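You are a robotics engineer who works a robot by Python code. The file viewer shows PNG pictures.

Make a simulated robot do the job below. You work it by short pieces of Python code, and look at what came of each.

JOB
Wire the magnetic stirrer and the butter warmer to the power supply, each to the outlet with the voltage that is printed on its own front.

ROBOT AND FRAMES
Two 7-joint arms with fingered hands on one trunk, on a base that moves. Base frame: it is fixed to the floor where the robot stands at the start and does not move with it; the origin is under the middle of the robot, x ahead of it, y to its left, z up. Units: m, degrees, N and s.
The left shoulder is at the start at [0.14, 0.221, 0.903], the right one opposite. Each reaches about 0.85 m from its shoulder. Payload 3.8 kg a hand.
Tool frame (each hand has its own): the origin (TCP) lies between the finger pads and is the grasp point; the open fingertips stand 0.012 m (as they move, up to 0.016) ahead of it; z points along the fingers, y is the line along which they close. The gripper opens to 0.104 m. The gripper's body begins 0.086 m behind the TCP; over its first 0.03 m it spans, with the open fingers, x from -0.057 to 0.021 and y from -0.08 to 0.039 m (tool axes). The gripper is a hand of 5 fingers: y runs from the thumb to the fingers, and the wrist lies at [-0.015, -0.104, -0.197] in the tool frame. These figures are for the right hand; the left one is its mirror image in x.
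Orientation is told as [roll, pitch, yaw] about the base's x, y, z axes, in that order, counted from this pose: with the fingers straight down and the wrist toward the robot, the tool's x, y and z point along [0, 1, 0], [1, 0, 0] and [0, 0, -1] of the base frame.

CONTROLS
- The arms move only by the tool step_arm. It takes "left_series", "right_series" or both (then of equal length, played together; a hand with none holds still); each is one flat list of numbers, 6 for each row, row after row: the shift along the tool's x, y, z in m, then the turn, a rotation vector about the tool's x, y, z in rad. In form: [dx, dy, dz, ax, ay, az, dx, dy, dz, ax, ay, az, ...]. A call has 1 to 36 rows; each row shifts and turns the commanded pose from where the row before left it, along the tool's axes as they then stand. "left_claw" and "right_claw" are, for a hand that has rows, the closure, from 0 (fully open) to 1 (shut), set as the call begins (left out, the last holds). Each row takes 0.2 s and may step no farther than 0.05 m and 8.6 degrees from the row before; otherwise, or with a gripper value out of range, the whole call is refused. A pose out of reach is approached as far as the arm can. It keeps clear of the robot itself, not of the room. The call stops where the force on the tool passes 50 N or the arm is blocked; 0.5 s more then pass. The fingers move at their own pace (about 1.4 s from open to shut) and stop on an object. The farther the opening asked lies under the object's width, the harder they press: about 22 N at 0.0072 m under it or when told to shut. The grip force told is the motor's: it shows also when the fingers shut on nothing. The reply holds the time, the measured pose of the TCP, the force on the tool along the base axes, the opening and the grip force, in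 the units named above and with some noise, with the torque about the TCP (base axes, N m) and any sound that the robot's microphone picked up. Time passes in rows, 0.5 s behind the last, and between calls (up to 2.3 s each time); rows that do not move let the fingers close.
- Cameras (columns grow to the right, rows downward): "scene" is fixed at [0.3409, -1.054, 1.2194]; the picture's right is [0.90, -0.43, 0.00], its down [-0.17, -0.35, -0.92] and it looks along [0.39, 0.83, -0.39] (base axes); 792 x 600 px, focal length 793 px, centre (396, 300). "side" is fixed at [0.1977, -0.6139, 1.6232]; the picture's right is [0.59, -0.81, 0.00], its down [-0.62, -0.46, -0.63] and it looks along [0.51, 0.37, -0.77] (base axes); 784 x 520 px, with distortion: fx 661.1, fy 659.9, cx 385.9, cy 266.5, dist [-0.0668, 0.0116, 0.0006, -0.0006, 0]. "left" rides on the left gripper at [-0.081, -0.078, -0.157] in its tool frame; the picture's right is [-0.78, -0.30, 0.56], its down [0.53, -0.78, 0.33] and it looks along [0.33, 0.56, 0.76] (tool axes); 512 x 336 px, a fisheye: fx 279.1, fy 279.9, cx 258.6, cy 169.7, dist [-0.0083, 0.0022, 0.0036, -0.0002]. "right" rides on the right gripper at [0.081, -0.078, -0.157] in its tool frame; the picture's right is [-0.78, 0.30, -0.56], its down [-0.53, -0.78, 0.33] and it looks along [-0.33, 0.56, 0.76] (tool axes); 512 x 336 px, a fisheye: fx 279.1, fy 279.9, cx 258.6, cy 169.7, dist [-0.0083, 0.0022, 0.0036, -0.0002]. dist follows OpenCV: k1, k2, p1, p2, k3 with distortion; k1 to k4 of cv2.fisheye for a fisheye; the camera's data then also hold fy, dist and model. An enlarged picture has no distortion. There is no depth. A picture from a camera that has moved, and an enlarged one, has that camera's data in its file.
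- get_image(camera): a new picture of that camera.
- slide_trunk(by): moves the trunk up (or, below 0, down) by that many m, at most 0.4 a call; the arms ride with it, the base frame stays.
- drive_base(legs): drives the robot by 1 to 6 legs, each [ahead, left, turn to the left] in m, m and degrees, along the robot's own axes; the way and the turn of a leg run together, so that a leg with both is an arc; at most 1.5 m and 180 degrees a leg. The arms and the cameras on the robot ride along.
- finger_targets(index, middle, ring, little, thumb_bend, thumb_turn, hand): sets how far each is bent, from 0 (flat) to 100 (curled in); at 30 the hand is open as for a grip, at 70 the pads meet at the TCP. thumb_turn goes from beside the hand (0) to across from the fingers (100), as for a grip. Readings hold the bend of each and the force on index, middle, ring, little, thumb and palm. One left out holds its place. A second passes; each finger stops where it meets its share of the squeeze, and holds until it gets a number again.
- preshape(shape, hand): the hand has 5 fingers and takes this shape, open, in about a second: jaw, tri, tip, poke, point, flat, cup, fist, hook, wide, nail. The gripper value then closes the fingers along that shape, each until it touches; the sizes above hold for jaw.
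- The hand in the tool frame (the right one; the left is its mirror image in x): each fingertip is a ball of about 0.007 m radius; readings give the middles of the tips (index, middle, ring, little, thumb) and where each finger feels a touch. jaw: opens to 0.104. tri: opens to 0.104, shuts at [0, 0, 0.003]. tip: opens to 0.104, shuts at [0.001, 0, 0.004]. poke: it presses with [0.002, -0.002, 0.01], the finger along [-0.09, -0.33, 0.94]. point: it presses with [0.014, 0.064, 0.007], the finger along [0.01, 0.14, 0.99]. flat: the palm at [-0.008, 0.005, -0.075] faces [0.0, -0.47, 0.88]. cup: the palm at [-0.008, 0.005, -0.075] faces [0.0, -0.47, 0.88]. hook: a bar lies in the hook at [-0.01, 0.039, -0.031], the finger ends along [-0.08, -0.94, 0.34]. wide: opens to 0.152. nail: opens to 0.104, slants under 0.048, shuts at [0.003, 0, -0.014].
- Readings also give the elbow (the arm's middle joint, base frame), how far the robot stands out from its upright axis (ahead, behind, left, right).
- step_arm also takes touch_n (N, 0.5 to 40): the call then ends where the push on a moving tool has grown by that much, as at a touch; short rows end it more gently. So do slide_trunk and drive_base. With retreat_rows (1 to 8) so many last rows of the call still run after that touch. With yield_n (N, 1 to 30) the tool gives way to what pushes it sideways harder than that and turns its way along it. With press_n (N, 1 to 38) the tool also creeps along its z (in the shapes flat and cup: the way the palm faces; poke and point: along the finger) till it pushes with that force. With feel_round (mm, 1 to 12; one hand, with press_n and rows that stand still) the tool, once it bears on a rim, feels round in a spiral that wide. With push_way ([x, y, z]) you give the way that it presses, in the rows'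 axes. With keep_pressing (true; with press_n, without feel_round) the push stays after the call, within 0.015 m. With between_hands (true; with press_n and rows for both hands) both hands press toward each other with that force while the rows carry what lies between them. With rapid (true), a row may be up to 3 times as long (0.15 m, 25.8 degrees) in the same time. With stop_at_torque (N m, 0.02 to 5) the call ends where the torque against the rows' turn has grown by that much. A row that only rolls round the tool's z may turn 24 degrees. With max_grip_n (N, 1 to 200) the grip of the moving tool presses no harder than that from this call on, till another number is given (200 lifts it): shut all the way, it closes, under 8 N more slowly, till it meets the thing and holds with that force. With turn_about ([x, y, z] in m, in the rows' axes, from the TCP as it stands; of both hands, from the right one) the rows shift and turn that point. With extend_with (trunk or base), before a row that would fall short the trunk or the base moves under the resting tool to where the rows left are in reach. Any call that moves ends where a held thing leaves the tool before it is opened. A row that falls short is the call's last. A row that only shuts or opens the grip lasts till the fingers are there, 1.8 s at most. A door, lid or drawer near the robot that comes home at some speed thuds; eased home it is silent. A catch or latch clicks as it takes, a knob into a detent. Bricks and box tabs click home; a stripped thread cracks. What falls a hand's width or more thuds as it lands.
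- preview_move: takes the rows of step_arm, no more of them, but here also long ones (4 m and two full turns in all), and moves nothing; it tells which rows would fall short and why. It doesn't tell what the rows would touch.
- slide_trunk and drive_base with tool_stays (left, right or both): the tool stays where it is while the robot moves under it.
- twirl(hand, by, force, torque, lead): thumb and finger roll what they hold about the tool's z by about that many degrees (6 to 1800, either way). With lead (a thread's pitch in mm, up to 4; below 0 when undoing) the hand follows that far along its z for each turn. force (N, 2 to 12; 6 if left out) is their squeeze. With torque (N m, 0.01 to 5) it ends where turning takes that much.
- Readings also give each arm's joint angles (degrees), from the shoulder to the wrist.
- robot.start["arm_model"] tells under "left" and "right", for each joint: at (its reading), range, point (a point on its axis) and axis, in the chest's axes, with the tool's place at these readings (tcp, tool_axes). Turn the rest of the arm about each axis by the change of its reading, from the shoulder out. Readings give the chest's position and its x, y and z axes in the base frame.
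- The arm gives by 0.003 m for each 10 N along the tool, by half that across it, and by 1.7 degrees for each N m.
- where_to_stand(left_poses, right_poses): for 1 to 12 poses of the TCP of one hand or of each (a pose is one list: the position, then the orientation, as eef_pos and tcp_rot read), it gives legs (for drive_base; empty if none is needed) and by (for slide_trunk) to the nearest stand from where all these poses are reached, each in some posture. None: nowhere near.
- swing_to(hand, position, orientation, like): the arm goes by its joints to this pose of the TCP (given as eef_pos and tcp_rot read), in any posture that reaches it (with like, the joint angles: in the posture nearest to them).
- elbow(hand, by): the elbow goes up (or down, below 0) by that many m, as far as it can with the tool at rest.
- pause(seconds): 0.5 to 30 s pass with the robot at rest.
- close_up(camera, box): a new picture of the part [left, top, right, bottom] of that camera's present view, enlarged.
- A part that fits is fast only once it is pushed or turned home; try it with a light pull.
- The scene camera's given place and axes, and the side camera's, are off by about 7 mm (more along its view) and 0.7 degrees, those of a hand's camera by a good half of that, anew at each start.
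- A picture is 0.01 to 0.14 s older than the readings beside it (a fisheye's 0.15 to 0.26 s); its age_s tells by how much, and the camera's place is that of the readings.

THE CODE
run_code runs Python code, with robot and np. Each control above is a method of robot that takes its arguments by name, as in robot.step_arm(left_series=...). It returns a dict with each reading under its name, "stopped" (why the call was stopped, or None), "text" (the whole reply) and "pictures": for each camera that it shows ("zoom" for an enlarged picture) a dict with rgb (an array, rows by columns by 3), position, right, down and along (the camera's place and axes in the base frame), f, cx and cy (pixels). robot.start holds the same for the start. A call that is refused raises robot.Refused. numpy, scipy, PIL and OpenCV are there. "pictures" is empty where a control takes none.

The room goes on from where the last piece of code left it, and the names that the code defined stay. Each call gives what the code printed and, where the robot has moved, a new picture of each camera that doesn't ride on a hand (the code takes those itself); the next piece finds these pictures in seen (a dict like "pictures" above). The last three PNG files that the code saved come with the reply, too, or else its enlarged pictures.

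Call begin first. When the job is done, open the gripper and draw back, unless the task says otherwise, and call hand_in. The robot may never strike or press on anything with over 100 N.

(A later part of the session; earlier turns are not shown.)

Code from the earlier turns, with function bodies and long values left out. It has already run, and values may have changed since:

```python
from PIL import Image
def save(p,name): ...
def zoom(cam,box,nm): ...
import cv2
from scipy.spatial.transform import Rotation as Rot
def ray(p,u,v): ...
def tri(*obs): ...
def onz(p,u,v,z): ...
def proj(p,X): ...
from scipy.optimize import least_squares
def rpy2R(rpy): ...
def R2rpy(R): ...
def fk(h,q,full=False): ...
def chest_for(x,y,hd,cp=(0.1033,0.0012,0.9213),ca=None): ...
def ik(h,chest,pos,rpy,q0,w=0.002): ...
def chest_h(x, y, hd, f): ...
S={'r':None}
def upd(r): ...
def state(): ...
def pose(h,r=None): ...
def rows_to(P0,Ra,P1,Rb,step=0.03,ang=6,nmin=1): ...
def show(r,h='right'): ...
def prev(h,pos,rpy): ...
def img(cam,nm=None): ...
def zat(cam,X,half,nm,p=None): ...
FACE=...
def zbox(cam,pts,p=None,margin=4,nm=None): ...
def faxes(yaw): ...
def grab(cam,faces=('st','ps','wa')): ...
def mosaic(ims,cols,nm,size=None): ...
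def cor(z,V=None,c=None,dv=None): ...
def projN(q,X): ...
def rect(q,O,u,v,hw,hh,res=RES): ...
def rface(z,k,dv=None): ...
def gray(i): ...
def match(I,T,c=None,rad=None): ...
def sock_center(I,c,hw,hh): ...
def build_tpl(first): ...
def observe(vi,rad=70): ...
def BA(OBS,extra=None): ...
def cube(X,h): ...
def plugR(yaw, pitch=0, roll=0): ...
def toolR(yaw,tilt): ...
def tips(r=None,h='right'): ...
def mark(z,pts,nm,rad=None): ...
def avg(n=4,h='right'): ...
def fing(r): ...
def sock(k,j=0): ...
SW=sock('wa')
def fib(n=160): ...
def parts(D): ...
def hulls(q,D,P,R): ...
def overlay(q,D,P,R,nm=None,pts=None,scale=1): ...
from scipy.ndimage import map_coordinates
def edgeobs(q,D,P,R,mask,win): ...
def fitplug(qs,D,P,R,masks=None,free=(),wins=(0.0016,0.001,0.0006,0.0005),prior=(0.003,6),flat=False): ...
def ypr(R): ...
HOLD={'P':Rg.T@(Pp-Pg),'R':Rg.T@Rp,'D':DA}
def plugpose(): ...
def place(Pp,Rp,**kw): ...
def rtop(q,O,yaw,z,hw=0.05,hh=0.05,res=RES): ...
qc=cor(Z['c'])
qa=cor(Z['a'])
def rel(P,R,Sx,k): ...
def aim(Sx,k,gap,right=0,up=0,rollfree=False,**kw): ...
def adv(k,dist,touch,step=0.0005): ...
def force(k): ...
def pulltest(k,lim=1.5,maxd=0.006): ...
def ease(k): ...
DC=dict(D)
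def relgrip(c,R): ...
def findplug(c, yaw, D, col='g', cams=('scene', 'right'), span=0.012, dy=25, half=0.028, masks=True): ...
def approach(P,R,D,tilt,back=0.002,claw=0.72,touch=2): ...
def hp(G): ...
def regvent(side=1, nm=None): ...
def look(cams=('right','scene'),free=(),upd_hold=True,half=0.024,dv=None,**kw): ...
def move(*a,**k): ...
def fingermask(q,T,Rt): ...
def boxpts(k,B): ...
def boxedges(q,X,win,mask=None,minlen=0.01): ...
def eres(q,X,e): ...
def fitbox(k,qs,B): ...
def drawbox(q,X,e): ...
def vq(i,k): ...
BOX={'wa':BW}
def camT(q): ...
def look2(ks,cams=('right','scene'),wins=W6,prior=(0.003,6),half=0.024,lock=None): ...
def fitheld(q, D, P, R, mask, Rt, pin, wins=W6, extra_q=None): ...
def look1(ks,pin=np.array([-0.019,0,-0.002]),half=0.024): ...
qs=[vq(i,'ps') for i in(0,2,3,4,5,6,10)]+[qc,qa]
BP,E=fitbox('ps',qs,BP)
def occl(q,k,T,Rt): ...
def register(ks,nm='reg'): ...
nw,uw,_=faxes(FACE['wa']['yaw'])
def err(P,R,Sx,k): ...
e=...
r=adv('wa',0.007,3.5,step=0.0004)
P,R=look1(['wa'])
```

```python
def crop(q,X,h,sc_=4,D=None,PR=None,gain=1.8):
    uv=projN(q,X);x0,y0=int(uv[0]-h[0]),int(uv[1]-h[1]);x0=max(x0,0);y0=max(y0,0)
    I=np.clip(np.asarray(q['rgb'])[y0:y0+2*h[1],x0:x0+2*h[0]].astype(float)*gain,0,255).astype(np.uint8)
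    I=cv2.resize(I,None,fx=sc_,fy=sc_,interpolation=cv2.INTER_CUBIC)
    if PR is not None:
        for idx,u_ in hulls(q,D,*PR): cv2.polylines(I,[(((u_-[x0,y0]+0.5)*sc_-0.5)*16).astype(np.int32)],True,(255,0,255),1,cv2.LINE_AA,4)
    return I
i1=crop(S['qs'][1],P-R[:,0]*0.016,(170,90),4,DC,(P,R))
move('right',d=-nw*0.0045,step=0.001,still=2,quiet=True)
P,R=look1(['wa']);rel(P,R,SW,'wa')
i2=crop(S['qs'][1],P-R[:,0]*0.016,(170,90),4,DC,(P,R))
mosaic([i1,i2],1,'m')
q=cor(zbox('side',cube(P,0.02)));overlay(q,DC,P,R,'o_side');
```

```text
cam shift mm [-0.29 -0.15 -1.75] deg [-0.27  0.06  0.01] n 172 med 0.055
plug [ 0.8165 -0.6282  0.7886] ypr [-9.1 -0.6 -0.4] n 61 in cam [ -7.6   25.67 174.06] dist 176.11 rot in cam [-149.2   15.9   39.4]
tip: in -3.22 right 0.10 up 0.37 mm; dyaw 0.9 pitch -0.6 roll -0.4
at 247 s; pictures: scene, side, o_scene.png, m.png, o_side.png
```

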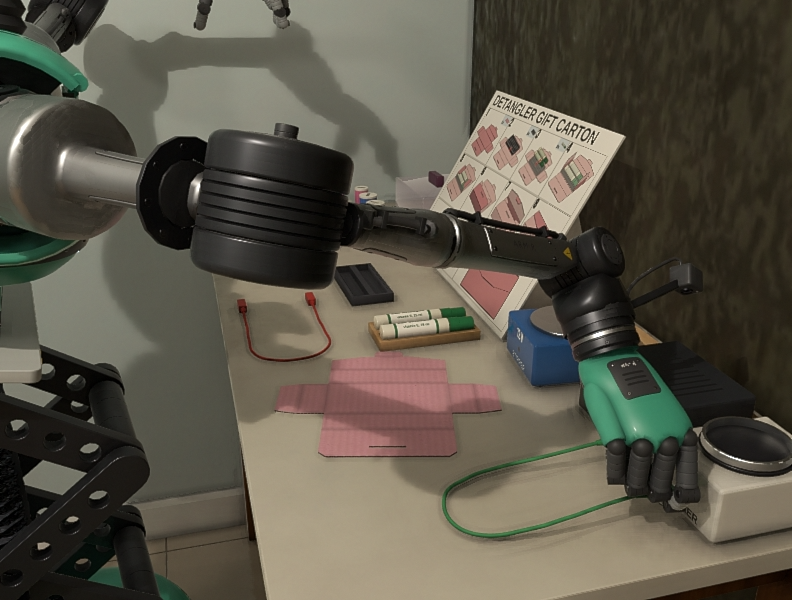

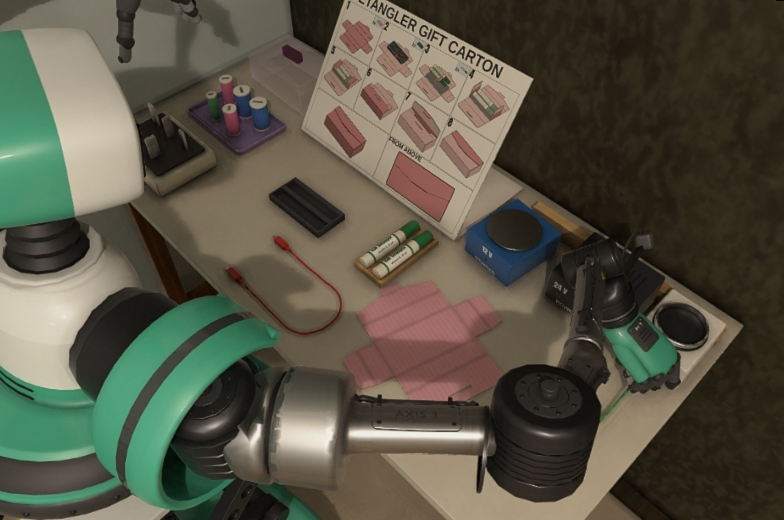

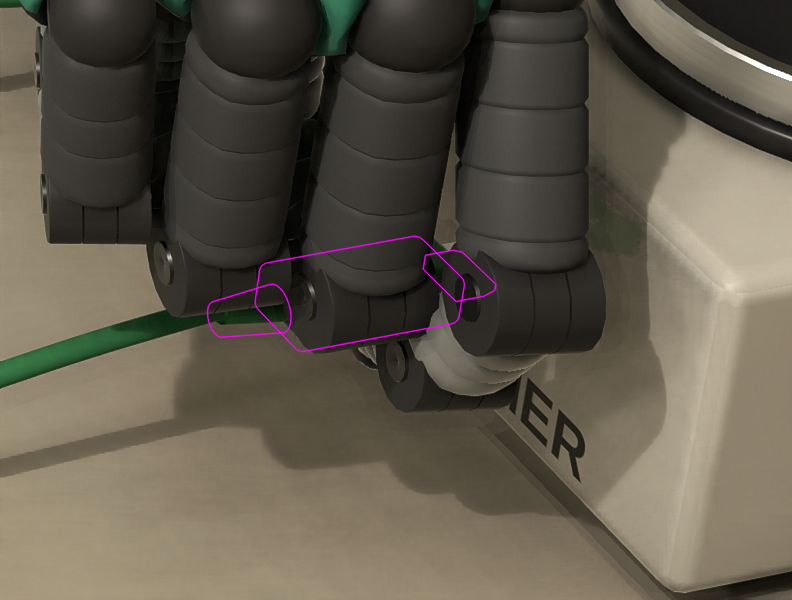

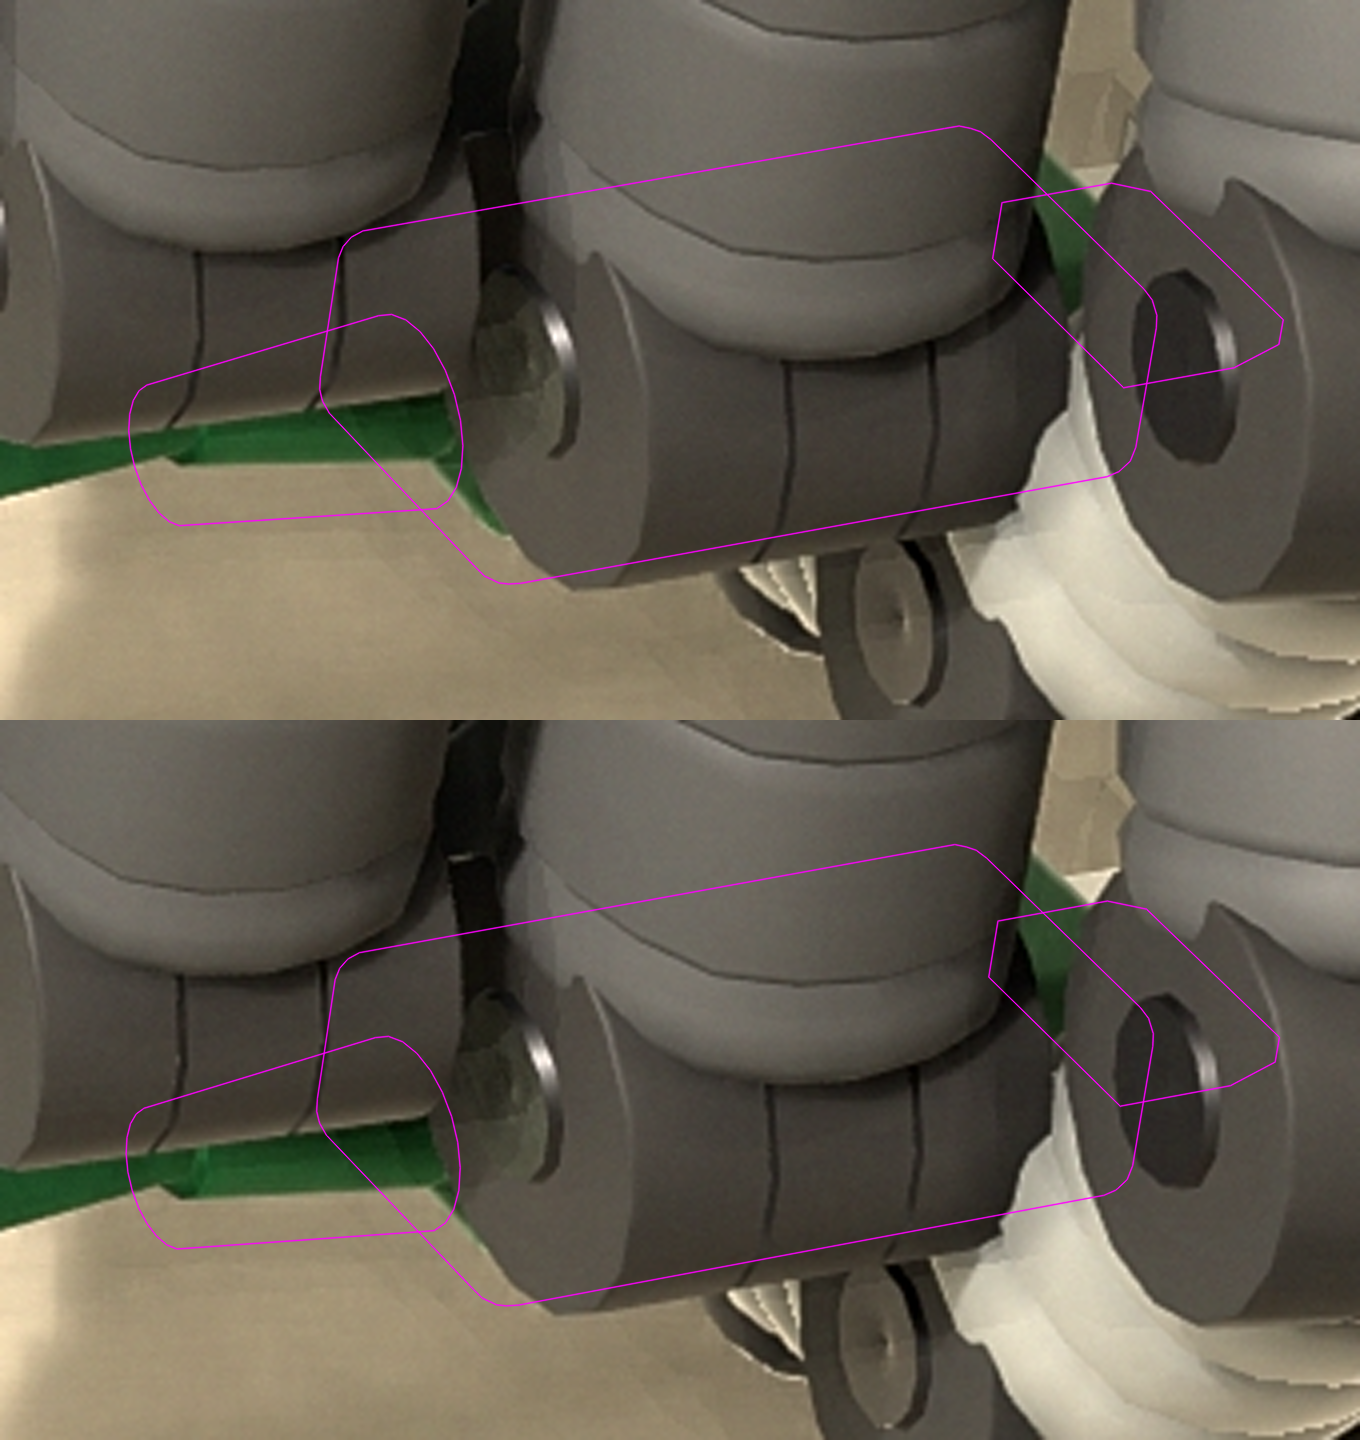

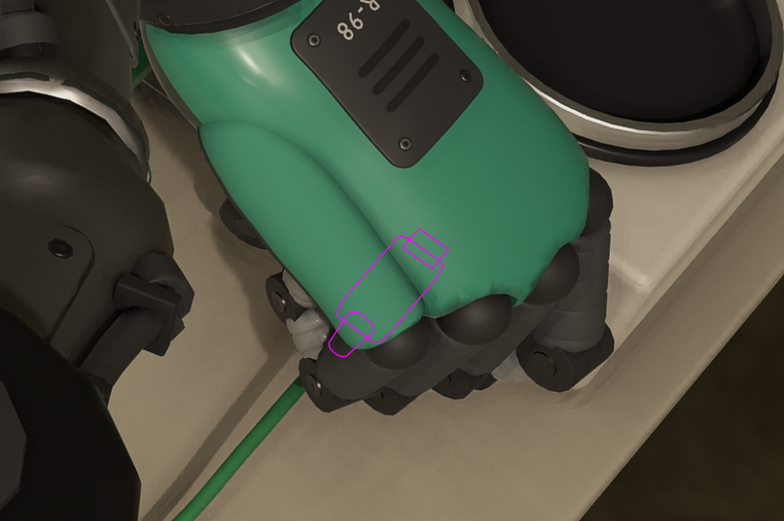

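```python
def boxedges2(q,X,win,mask=None,minlen=0.01):
    I=cv2.GaussianBlur(np.asarray(q['rgb']).astype(np.float32),(0,0),0.8);hh,ww=I.shape[:2]
    Dd=X-q['position'];vv=Dd[:,:2]/-Dd[:,2:3]*1000
    idx=cv2.convexHull(vv.astype(np.float32),returnPoints=False)[:,0];out=[];zmid=(X[:,2].max()+X[:,2].min())/2
    for a,b in zip(idx,np.roll(idx,-1)):
        Ln=np.linalg.norm(X[a]-X[b])
        if Ln<minlen or max(X[a,2],X[b,2])<zmid:continue
        e=(X[b]-X[a])/Ln;n=int(Ln/0.002)
        for t in (np.arange(n)+.5)/n:
            Xp=X[a]+t*(X[b]-X[a]);dep=(Xp-q['position'])@q['along']
            if dep<0.04:continue
            p_=projN(q,Xp);d=projN(q,Xp+e*0.001)-p_;nrm=np.array([d[1],-d[0]])/np.linalg.norm(d);mm=dep/q['f'];w=max(2,win/mm)
            if not(w+4<p_[0]<ww-w-4 and w+4<p_[1]<hh-w-4):continue
            if mask is not None and mask[int(p_[1]),int(p_[0])]:continue
            s=np.arange(-w-1,w+1.01,0.25);xy=p_[None]+s[:,None]*nrm
            pr=np.stack([map_coordinates(I[...,c_],[xy[:,1],xy[:,0]],order=1,mode='nearest') for c_ in range(3)],1)
            gm=np.linalg.norm(pr[8:]-pr[:-8],axis=1)/2;k=(gm*np.exp(-0.5*(s[4:-4]/w)**2)).argmax()
            if gm[k]<4 or k in(0,len(gm)-1):continue
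            out.append((Xp,Xp+e*0.001,p_+s[4+k]*nrm,mm))
    return out
def eres2(q,e):
    if not e:return np.zeros(0)
    A=projN(q,np.array([o[0] for o in e]));B=projN(q,np.array([o[1] for o in e]));p_=np.array([o[2] for o in e]);d=B-A;d/=np.linalg.norm(d,axis=1)[:,None]
    return ((p_-A)[:,0]*d[:,1]-(p_-A)[:,1]*d[:,0])*np.array([o[3] for o in e])/0.00015
def register(ks,nm='reg'):
    zs=[]
    for bx in([0,20,160,180],[130,20,290,180],[0,176,160,336],[130,176,290,336]):
        z=robot.close_up(camera='right',box=[float(x) for x in bx])['pictures']['zoom'];z['cam']='right';zs.append(z)
    XS={k:boxpts(k,BOX[k]) for k in ks};x=np.zeros(6);Pt,Rt=pose('right');T=tips()
    ms=[fingermask(cor(z),T,Rt) for z in zs]
    for win in(0.003,0.002,0.001,0.0007):
        E=[sum([boxedges2(cor(z,dv=x),XS[k],win,m) for k in ks],[]) for z,m in zip(zs,ms)]
        s=least_squares(lambda x:np.concatenate([eres2(cor(z,dv=x),e)*0.4 for z,e in zip(zs,E)]+[x[:3]/0.0012,x[3:]/np.radians(0.25)]),x,x_scale=0.001,loss='cauchy',f_scale=max(0.5,win/0.002));x=s.x
    print('cam shift mm',(x[:3]*1e3).round(2),'deg',np.degrees(x[3:]).round(2),'n',sum(map(len,E)),'med',round(np.median(np.abs(s.fun))*0.15/0.4,3))
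    ims=[]
    for z,e in zip(zs,E):
        q=cor(z,dv=x);I=np.asarray(q['rgb']).astype(np.uint8).copy();rr=eres2(q,e)
        for o,r_ in zip(e,rr):cv2.circle(I,(int(round(o[2][0])),int(round(o[2][1]))),2,(0,255,0) if abs(r_)<1 else (255,0,0),-1)
        ims.append(I)
    mosaic(ims,2,nm);return x
P,R=look1(['wa','ps']);rel(P,R,SW,'wa')
mosaic([crop(S['qs'][1],P-R[:,0]*0.016,(170,90),4,DC,(P,R))],1,'m')
Image.open('reg.png').save('reg1.png')
```

```text
cam shift mm [-0.61 -0.65 -1.41] deg [-0.09 -0.04  0.04] n 286 med 0.061
plug [ 0.8166 -0.6281  0.7886] ypr [-9.  -0.4 -0.2] n 61 in cam [ -7.64  25.63 174.02] dist 176.06 rot in cam [-149.2   16.    39.3]
tip: in -3.20 right 0.05 up 0.39 mm; dyaw 0.9 pitch -0.4 roll -0.2
at 247 s; pictures: scene, side, o_scene.png, m.png, reg1.png
```

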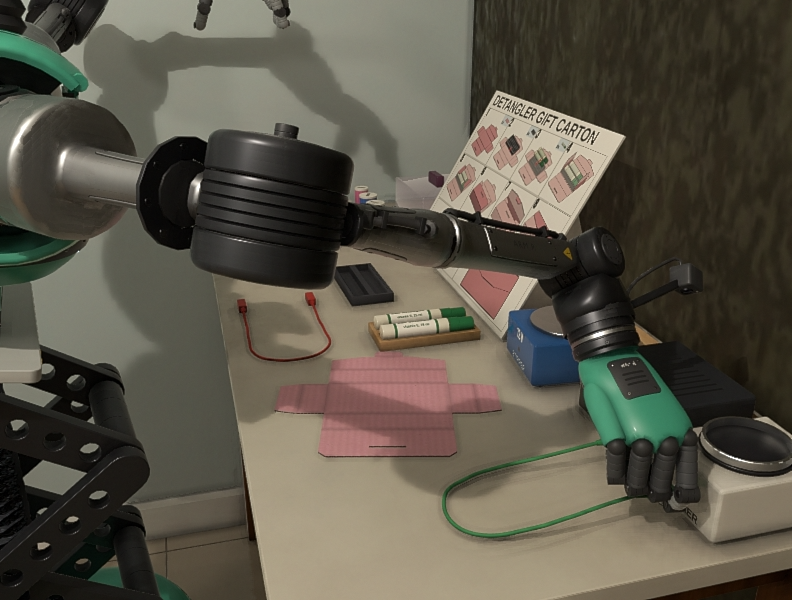

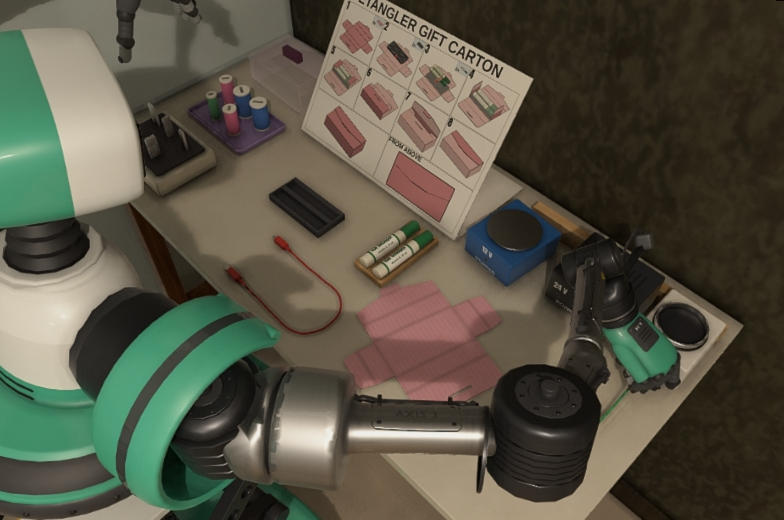

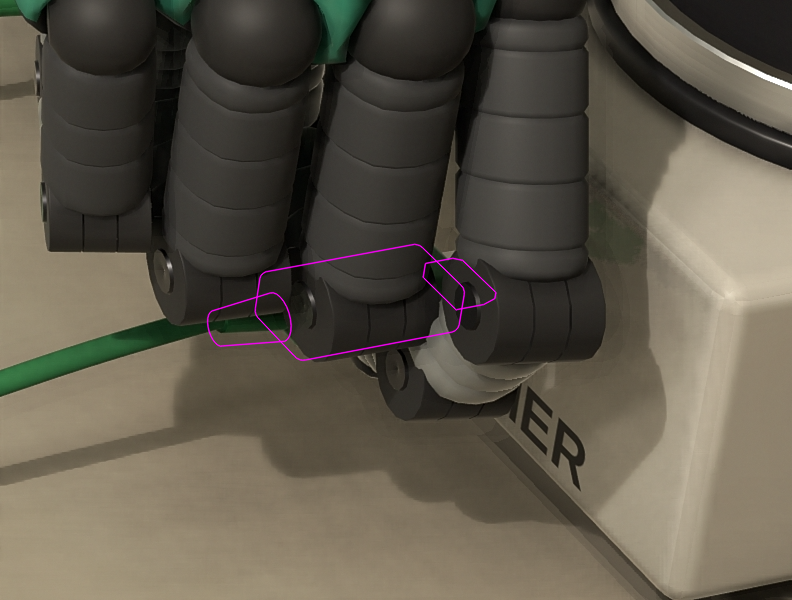

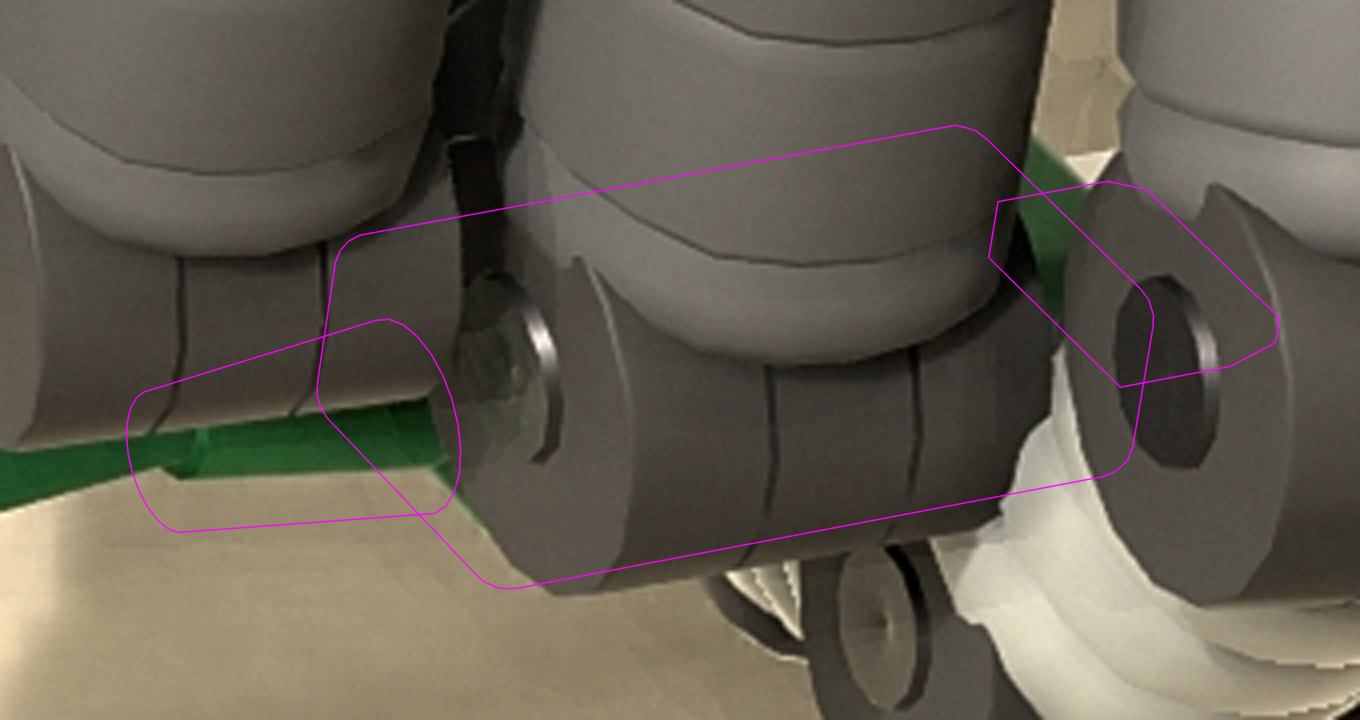

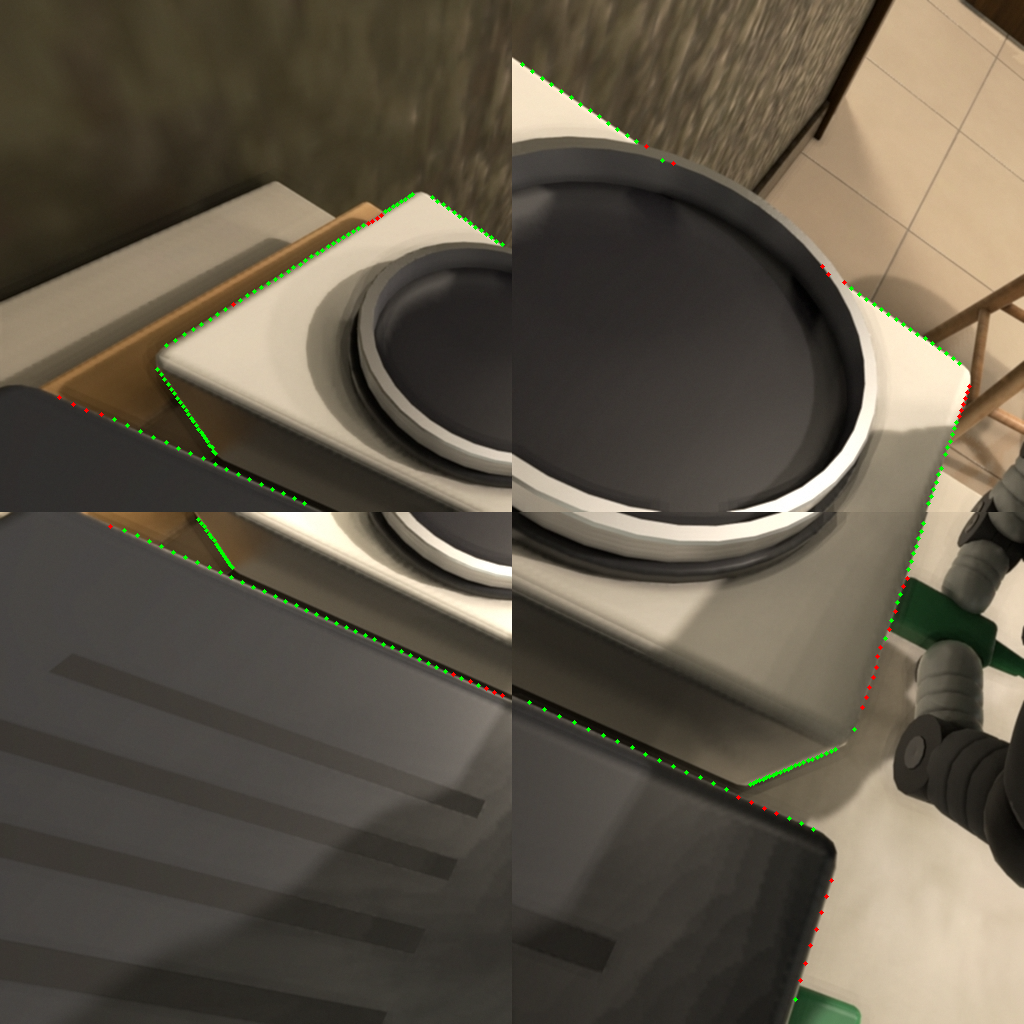

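```python
def coloredges(q,D,P,R,win,col='g'):
    I=np.asarray(q['rgb']).astype(np.float32);Ib=cv2.GaussianBlur(I,(0,0),0.7)
    C=((Ib[...,1]-Ib[...,0])/(Ib.sum(2)+10)) if col=='g' else ((Ib[...,0]-Ib[...,1]*1.4)/(Ib.sum(2)+10))
    Lm=Ib[...,2] if col=='r' else Ib[...,0]
    H=hulls(q,D,P,R);mm=((P-q['position'])@q['along'])/q['f'];w=max(2,win/mm);out=[]
    for pi in(0,2):
        idx,uv=H[pi];cen=uv.mean(0)
        for a in range(len(idx)):
            b=(a+1)%len(idx);d=uv[b]-uv[a];Ln=np.linalg.norm(d)
            if Ln*mm<0.0009:continue
            nrm=np.array([d[1],-d[0]])/Ln
            if nrm@(uv[a]-cen)<0:nrm=-nrm
            n=max(1,int(Ln*mm/0.0004))
            for t in (np.arange(n)+.5)/n:
                p_=uv[a]+t*d
                if cv2.pointPolygonTest(H[2-pi][1].astype(np.float32),(float(p_[0]),float(p_[1])),True)>-0.0003/mm:continue
                s=np.arange(-w-4,w+4.01,0.5);xy=p_[None]+s[:,None]*nrm
                c=map_coordinates(C,[xy[:,1],xy[:,0]],order=1,mode='nearest');l=map_coordinates(Lm,[xy[:,1],xy[:,0]],order=1,mode='nearest')
                ok=(c[:-12]>0.09)&(c[12:]<0.02)&(l[12:]>(68 if col=='g' else 55))
                if not ok.any():continue
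                gr=(l[8:-4]-l[4:-8])*ok;k=gr.argmax()
                if gr[k]<12:continue
                out.append((pi,idx[a],idx[b],p_+s[6+k]*nrm,mm))
    return out
def fitjoint(qr,qsn,D,P,R,mask,col='g',wins=(0.0028,0.002,0.0012,0.0007,0.0005),rp=(1.5,1.5,5)):
    P0,R0_=P.copy(),R.copy();x=np.zeros(6);pt=parts(D)
    un=lambda x:(P0+x[:3],R0_@Rot.from_rotvec(x[3:]).as_matrix())
    for win in wins:
        P,R=un(x);E=[edgeobs(qr,D,P,R,mask,min(win,0.002)),coloredges(qsn,D,P,R,win,col)]
        def res(x):
            P,R=un(x);out=[]
            for q,e in zip((qr,qsn),E):
                if not e:continue
                A=projN(q,P+np.array([pt[o[0]][o[1]] for o in e])@R.T);B=projN(q,P+np.array([pt[o[0]][o[2]] for o in e])@R.T)
                p_=np.array([o[3] for o in e]);d=B-A;d/=np.linalg.norm(d,axis=1)[:,None]
                rr=((p_-A)[:,0]*d[:,1]-(p_-A)[:,1]*d[:,0])*e[0][4]/0.00015;k=max(1,win/0.0006)
                out.append(np.sign(rr)*np.sqrt(np.log1p((rr/k)**2))*k*0.6)
            return np.concatenate(out+[x[:3]/0.002,x[3:]/np.radians(rp)])
        s=least_squares(res,x,x_scale=np.r_[[0.001]*3,[0.05]*3],max_nfev=40);x=s.x
    P,R=un(x);return P,R,E
def look3(ks,col='g',half=0.024,keep=True,**kw):
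    state();dv=register(ks) if ks else None;P,R=plugpose();c=P-R[:,0]*0.008
    q=cor(zbox('right',cube(c,half)),dv=dv);q2=cor(zbox('scene',cube(c,half)));T=tips();Pt,Rt=pose('right');Cp,Cr=camT(q)
    if 'Pc' in HOLD:P,R=Cp+Cr@HOLD['Pc'],Cr@HOLD['Rc']
    P,R,E=fitjoint(q,q2,HOLD['D'],P,R,fingermask(q,T,Rt),col,**kw)
    HOLD.update(P=Rt.T@(P-Pt),R=Rt.T@R);Pc,Rc=Cr.T@(P-Cp),Cr.T@R
    if keep:HOLD.update(Pc=Pc,Rc=Rc)
    overlay(q,HOLD['D'],P,R,'o_right',[o[3] for o in E[0]]);q3=dict(q2);q3['rgb']=overlay(q2,HOLD['D'],P,R,None,[o[3] for o in E[1]])
    mosaic([crop(q3,P-R[:,0]*0.014,(190,110),3,gain=1.4)],1,'o_scene')
    print('plug',P,'ypr',ypr(R).round(1),'n',[len(e) for e in E],'in cam',(Pc*1000).round(2),'dist',round(np.linalg.norm(Pc)*1e3,2),'rot in cam',Rot.from_matrix(Rc).as_euler('ZYX',degrees=True).round(1))
    S['qs']=[q,q2];return P,R
P,R=look3(['wa','ps']);rel(P,R,SW,'wa')
P,R=look3(['wa','ps']);rel(P,R,SW,'wa')
```

```text
cam shift mm [-0.57 -0.61 -1.42] deg [-0.08 -0.03  0.03] n 285 med 0.06
plug [ 0.8175 -0.6277  0.7899] ypr [-10.   -0.3  -0.2] n [58, 28] in cam [ -7.8   25.04 172.47] dist 174.45 rot in cam [-148.4   15.4   39.5]
tip: in -2.33 right -0.45 up 1.71 mm; dyaw -0.1 pitch -0.3 roll -0.2
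cam shift mm [-0.59 -0.64 -1.4 ] deg [-0.08 -0.03  0.03] n 287 med 0.06
plug [ 0.8175 -0.6276  0.79  ] ypr [-9.9 -0.2 -0.5] n [59, 28] in cam [ -7.73  25.07 172.39] dist 174.38 rot in cam [-148.3   15.6   39.3]
tip: in -2.40 right -0.49 up 1.83 mm; dyaw 0.0 pitch -0.2 roll -0.5
at 248 s; pictures: scene, side, reg.png, o_right.png, o_scene.png
```

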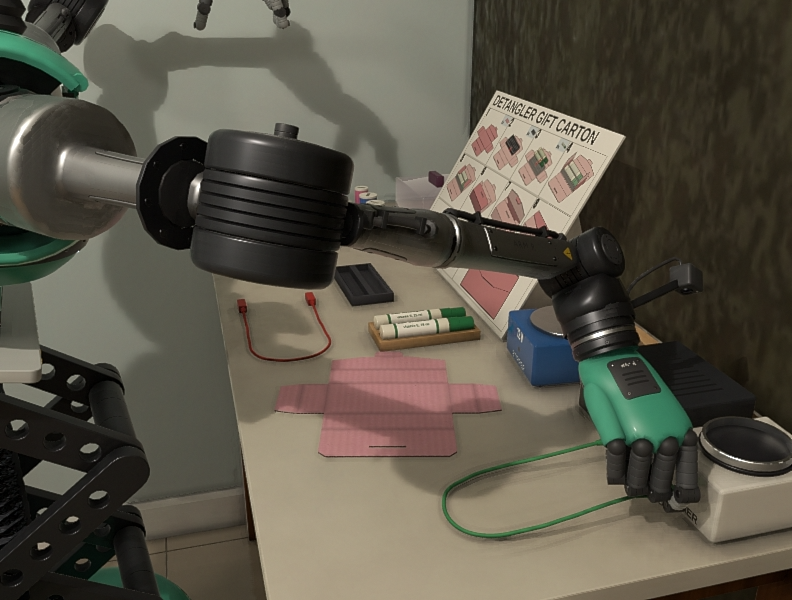

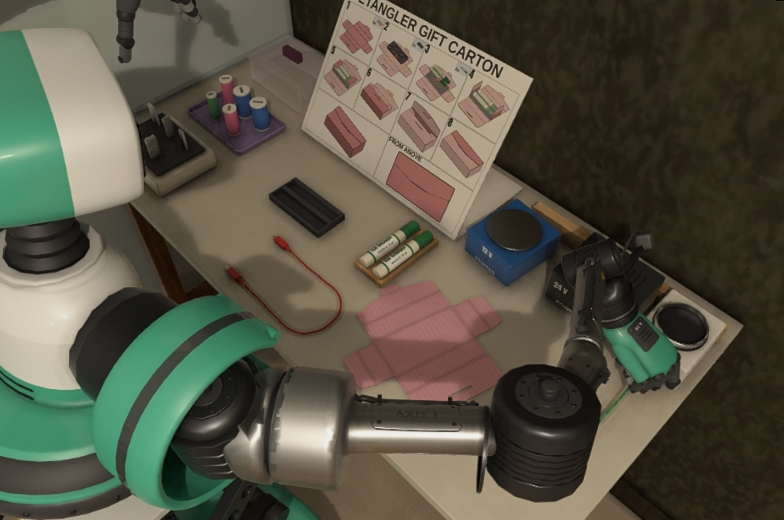

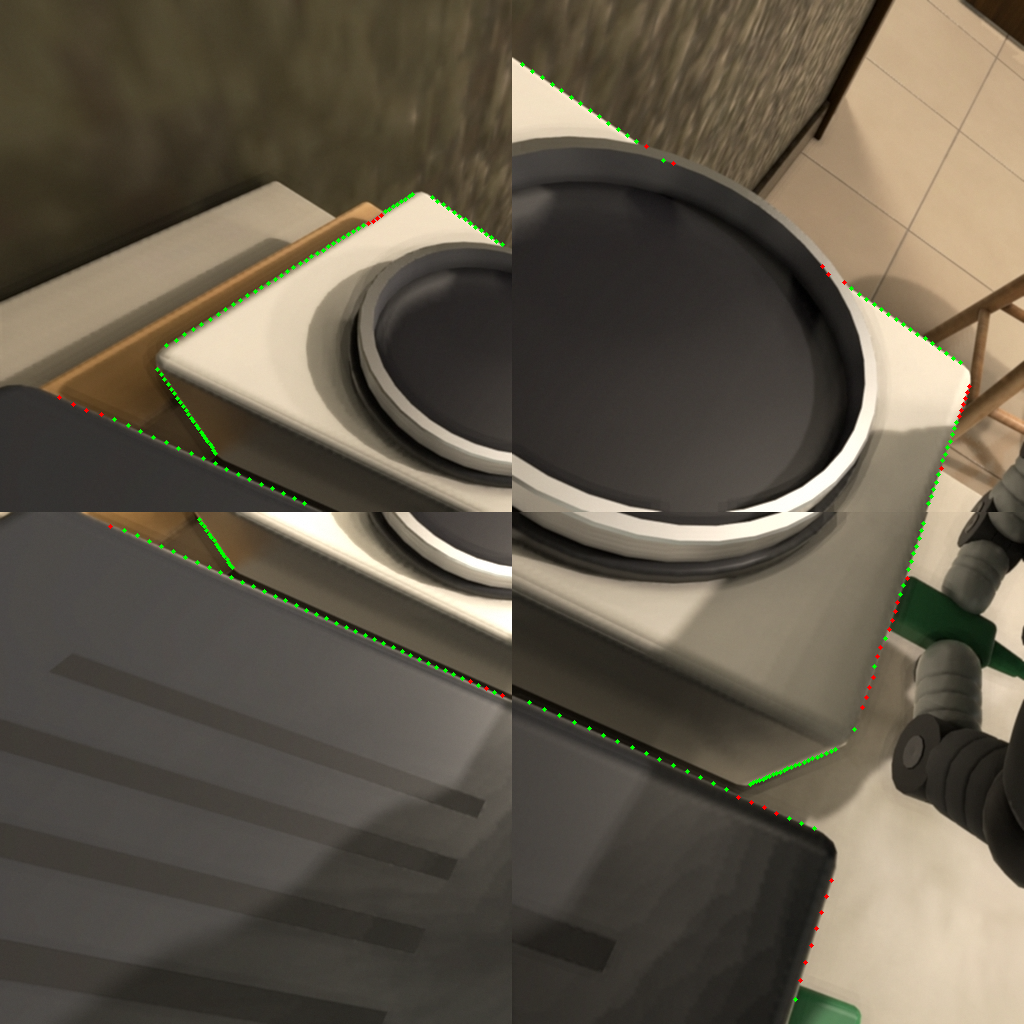

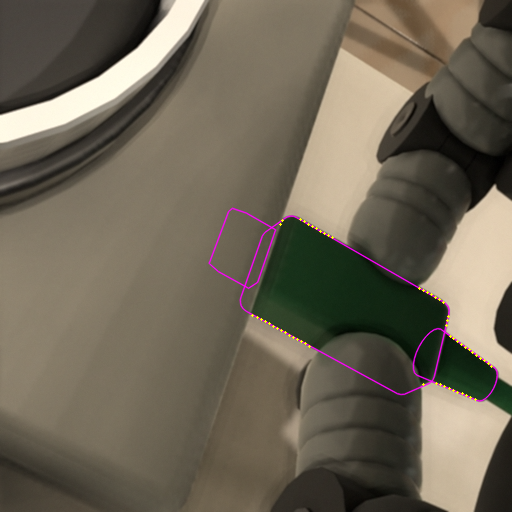

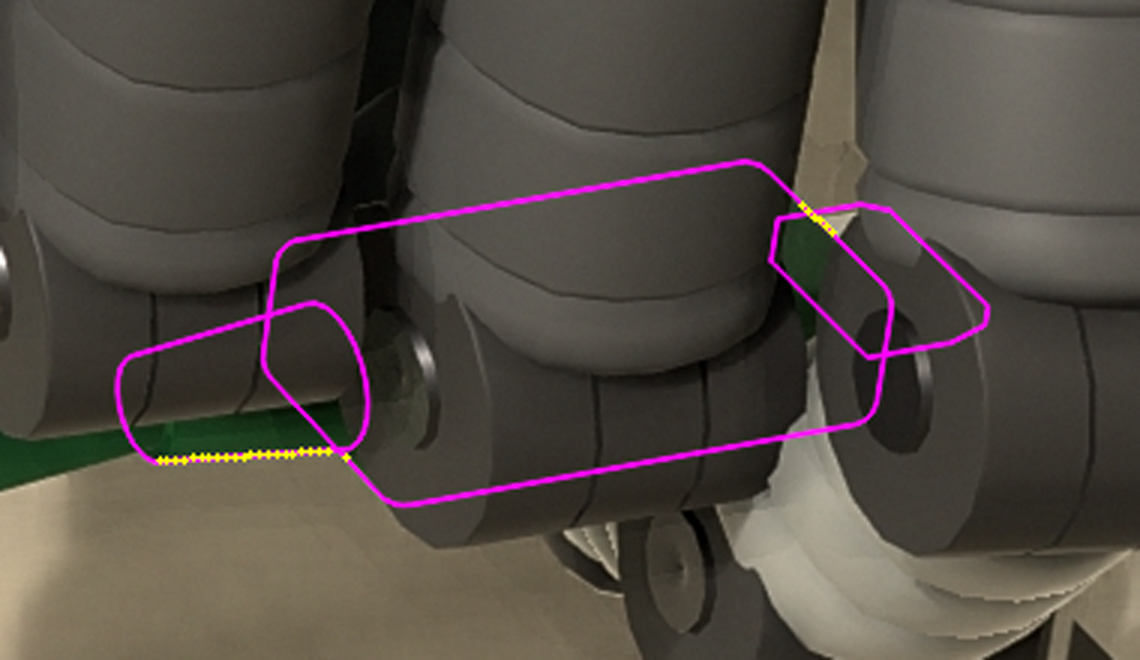

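```python
def center(Sx,k,ks,col='g',tol=0.00025,n=3,P=None,R=None):
    for i in range(n):
        if P is None:P,R=look3(ks,col);rel(P,R,Sx,k)
        e=err(P,R,Sx,k)
        if np.linalg.norm(e)<tol:break
        move('right',d=-e,step=0.001,still=2,quiet=True);P,R=look3(ks,col);rel(P,R,Sx,k)
    return P,R
P,R=center(SW,'wa',['wa','ps'],P=P,R=R)
r=adv('wa',0.008,4,step=0.0004)
P,R=look3(['wa','ps']);rel(P,R,SW,'wa')
```

```text
cam shift mm [-0.78  0.46 -0.54] deg [ 0.06 -0.03 -0.05] n 281 med 0.062
plug [ 0.8169 -0.6274  0.7878] ypr [-10.1  -0.4  -0.6] n [60, 28] in cam [ -7.81  25.01 172.46] dist 174.44 rot in cam [-148.4   15.4   39.2]
tip: in -3.01 right -0.56 up -0.39 mm; dyaw -0.1 pitch -0.4 roll -0.6
cam shift mm [-0.2  -0.93 -0.69] deg [ 0.04 -0.11 -0.03] n 283 med 0.06
plug [ 0.8166 -0.6284  0.7884] ypr [-10.   -0.3  -0.7] n [61, 28] in cam [ -7.8   25.02 172.44] dist 174.42 rot in cam [-148.4   15.4   39. ]
tip: in -3.07 right 0.43 up 0.19 mm; dyaw -0.1 pitch -0.3 roll -0.7
cam shift mm [-0.27 -0.91 -0.7 ] deg [ 0.04 -0.1  -0.03] n 286 med 0.058
plug [ 0.8169 -0.6284  0.7879] ypr [-10.   -0.3  -0.8] n [57, 28] in cam [ -7.79  25.03 172.42] dist 174.4 rot in cam [-148.3   15.5   38.9]
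tip: in -2.86 right 0.35 up -0.31 mm; dyaw -0.1 pitch -0.3 roll -0.8
t 255.9 stop stopped in row 16 (right hand): the force on the tool changed by as much as was asked; the commanded pose now lies on the row's line, as far along as the tool got pos [0.8022, -0.6283, 0.7762] rot [4.5, -4.5, -100.0] F [-2.0, 0.2, 0.1] T [-0.04, -0.02, 0.04] w 0.0074 g 9.1 q [105.4, 61.7, -111.9, 79.3, 56.6, -88.8, 125.1]
moved in 5.2 right 1.1 up 1.1 | F in -1.7 right -0.3 up 0.3
w 0.0074 g 8.8 ff [8.8, 0.0, 0.0, 0.0, 9.1, 0.0] tips [0.0032, 0.0096, -0.014] [0.0015, -0.0128, -0.0147] touch [[0.0036, 0.0054, -0.0131], None, None, None, [0.0021, -0.0087, -0.0145]] bend [75.0, 100.0, 100.0, 100.0, 50.0, 100.0]
cam shift mm [-1.41  0.14  0.25] deg [-0.08 -0.12  0.17] n 288 med 0.052
plug [ 0.8205 -0.6287  0.7886] ypr [-9.4  0.  -0.8] n [47, 33] in cam [ -7.39  25.32 172.31] dist 174.32 rot in cam [-148.6   16.    38.9]
tip: in 0.75 right -0.00 up 0.43 mm; dyaw 0.5 pitch 0.0 roll -0.8
at 257 s; pictures: scene, side, reg.png, o_right.png, o_scene.png
```

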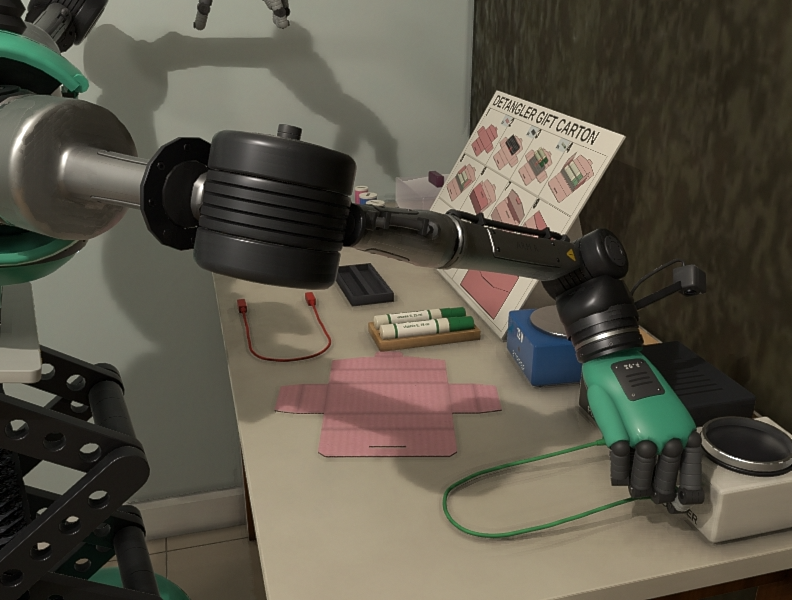

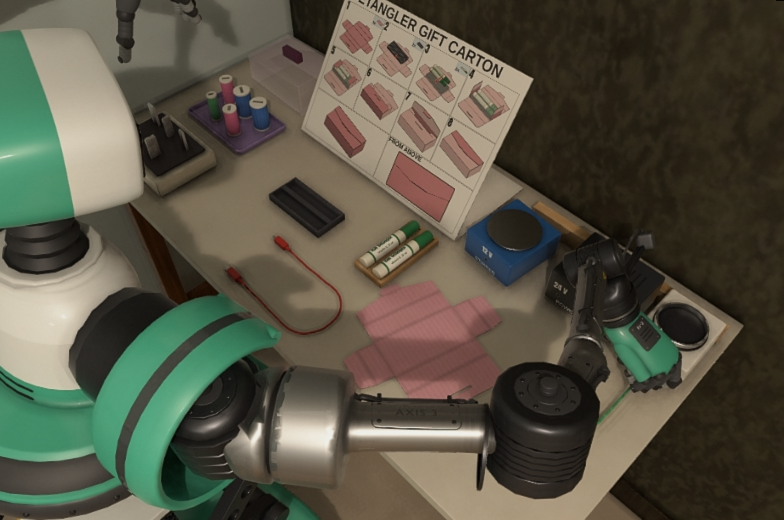

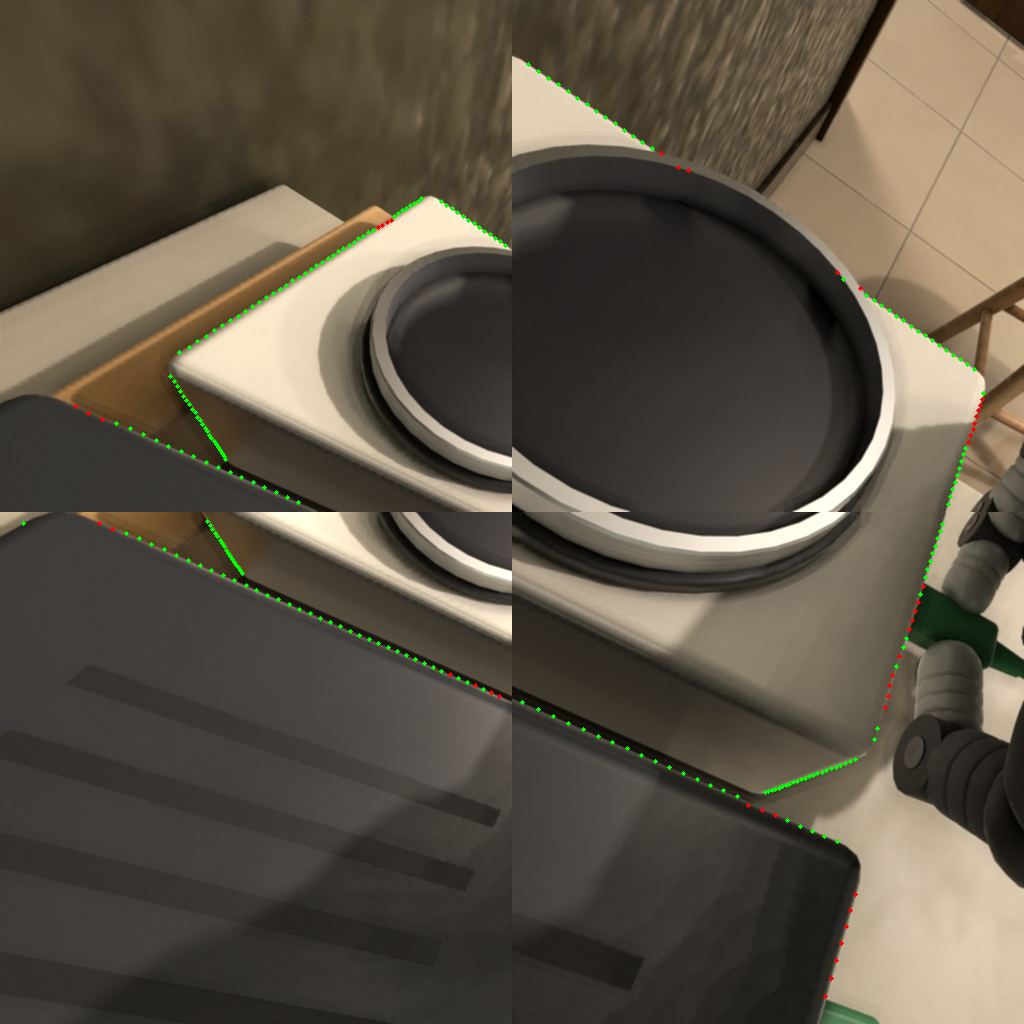

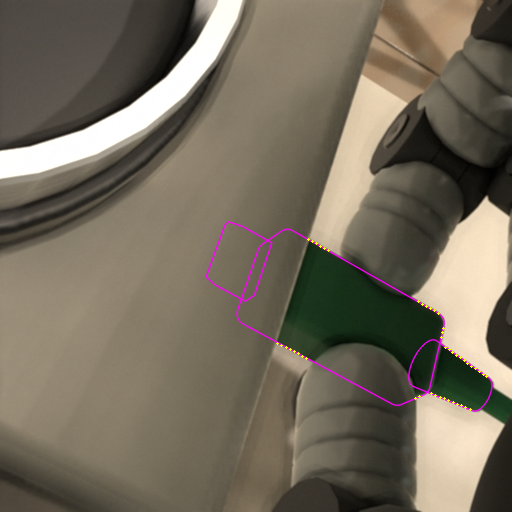

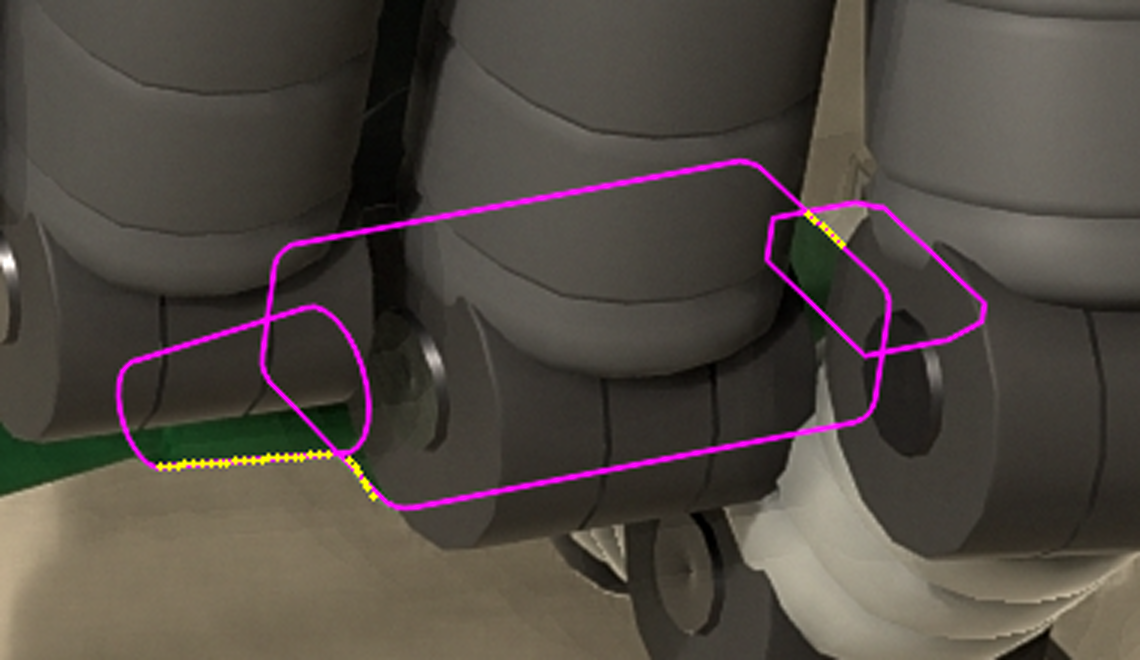

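```python
r=upd(robot.step_arm(right_series=[0.]*6*4,right_claw=1.0,max_grip_n=14));fing(r)
P,R=look3(['wa','ps']);rel(P,R,SW,'wa')
r=adv('wa',0.008,6,step=0.0004)
P,R=look3(['wa','ps']);rel(P,R,SW,'wa')
```

```text
w 0.0073 g 14.6 ff [12.0, 0.0, 0.1, 0.0, 12.9, 0.0] tips [0.0049, 0.0092, -0.0145] [0.0015, -0.0128, -0.0147] touch [[0.0028, 0.0049, -0.0116], None, None, None, [0.0035, -0.0078, -0.0138]] bend [75.0, 100.0, 100.0, 100.0, 50.0, 100.0]
cam shift mm [-1.47  0.08  0.24] deg [-0.07 -0.11  0.17] n 287 med 0.055
plug [ 0.8204 -0.6285  0.7887] ypr [-10.2   0.5  -1. ] n [47, 33] in cam [ -7.47  25.23 171.97] dist 173.97 rot in cam [-147.7   15.9   38.9]
tip: in 0.68 right -0.13 up 0.55 mm; dyaw -0.2 pitch 0.5 roll -1.0
t 262.3 stop stopped in row 16 (right hand): the force on the tool changed by as much as was asked; the commanded pose now lies on the row's line, as far along as the tool got pos [0.8053, -0.6282, 0.7765] rot [4.6, -4.5, -100.1] F [-4.4, 0.1, 0.1] T [-0.01, -0.08, 0.02] w 0.0074 g 14.1 q [105.1, 61.3, -111.6, 78.5, 56.7, -88.7, 124.8]
moved in 3.3 right -0.6 up 0.5 | F in -4.5 right -0.1 up 0.2
w 0.0074 g 14.4 ff [12.5, 0.0, 0.0, 0.1, 13.0, 0.1] tips [0.0049, 0.0092, -0.0145] [0.0015, -0.0128, -0.0147] touch [[0.0028, 0.0056, -0.0131], None, None, None, [0.002, -0.0078, -0.014]] bend [75.0, 100.0, 100.0, 100.0, 50.0, 100.0]
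cam shift mm [-0.05 -1.05 -0.71] deg [0.03 0.02 0.1 ] n 267 med 0.048
plug [ 0.822  -0.6289  0.7889] ypr [-8.9 -1.5 -1.2] n [40, 33] in cam [ -7.04  26.03 172.35] dist 174.45 rot in cam [-150.2   15.1   38.1]
tip: in 2.31 right -0.14 up 0.54 mm; dyaw 1.1 pitch -1.5 roll -1.2
at 264 s; pictures: scene, side, reg.png, o_right.png, o_scene.png
```

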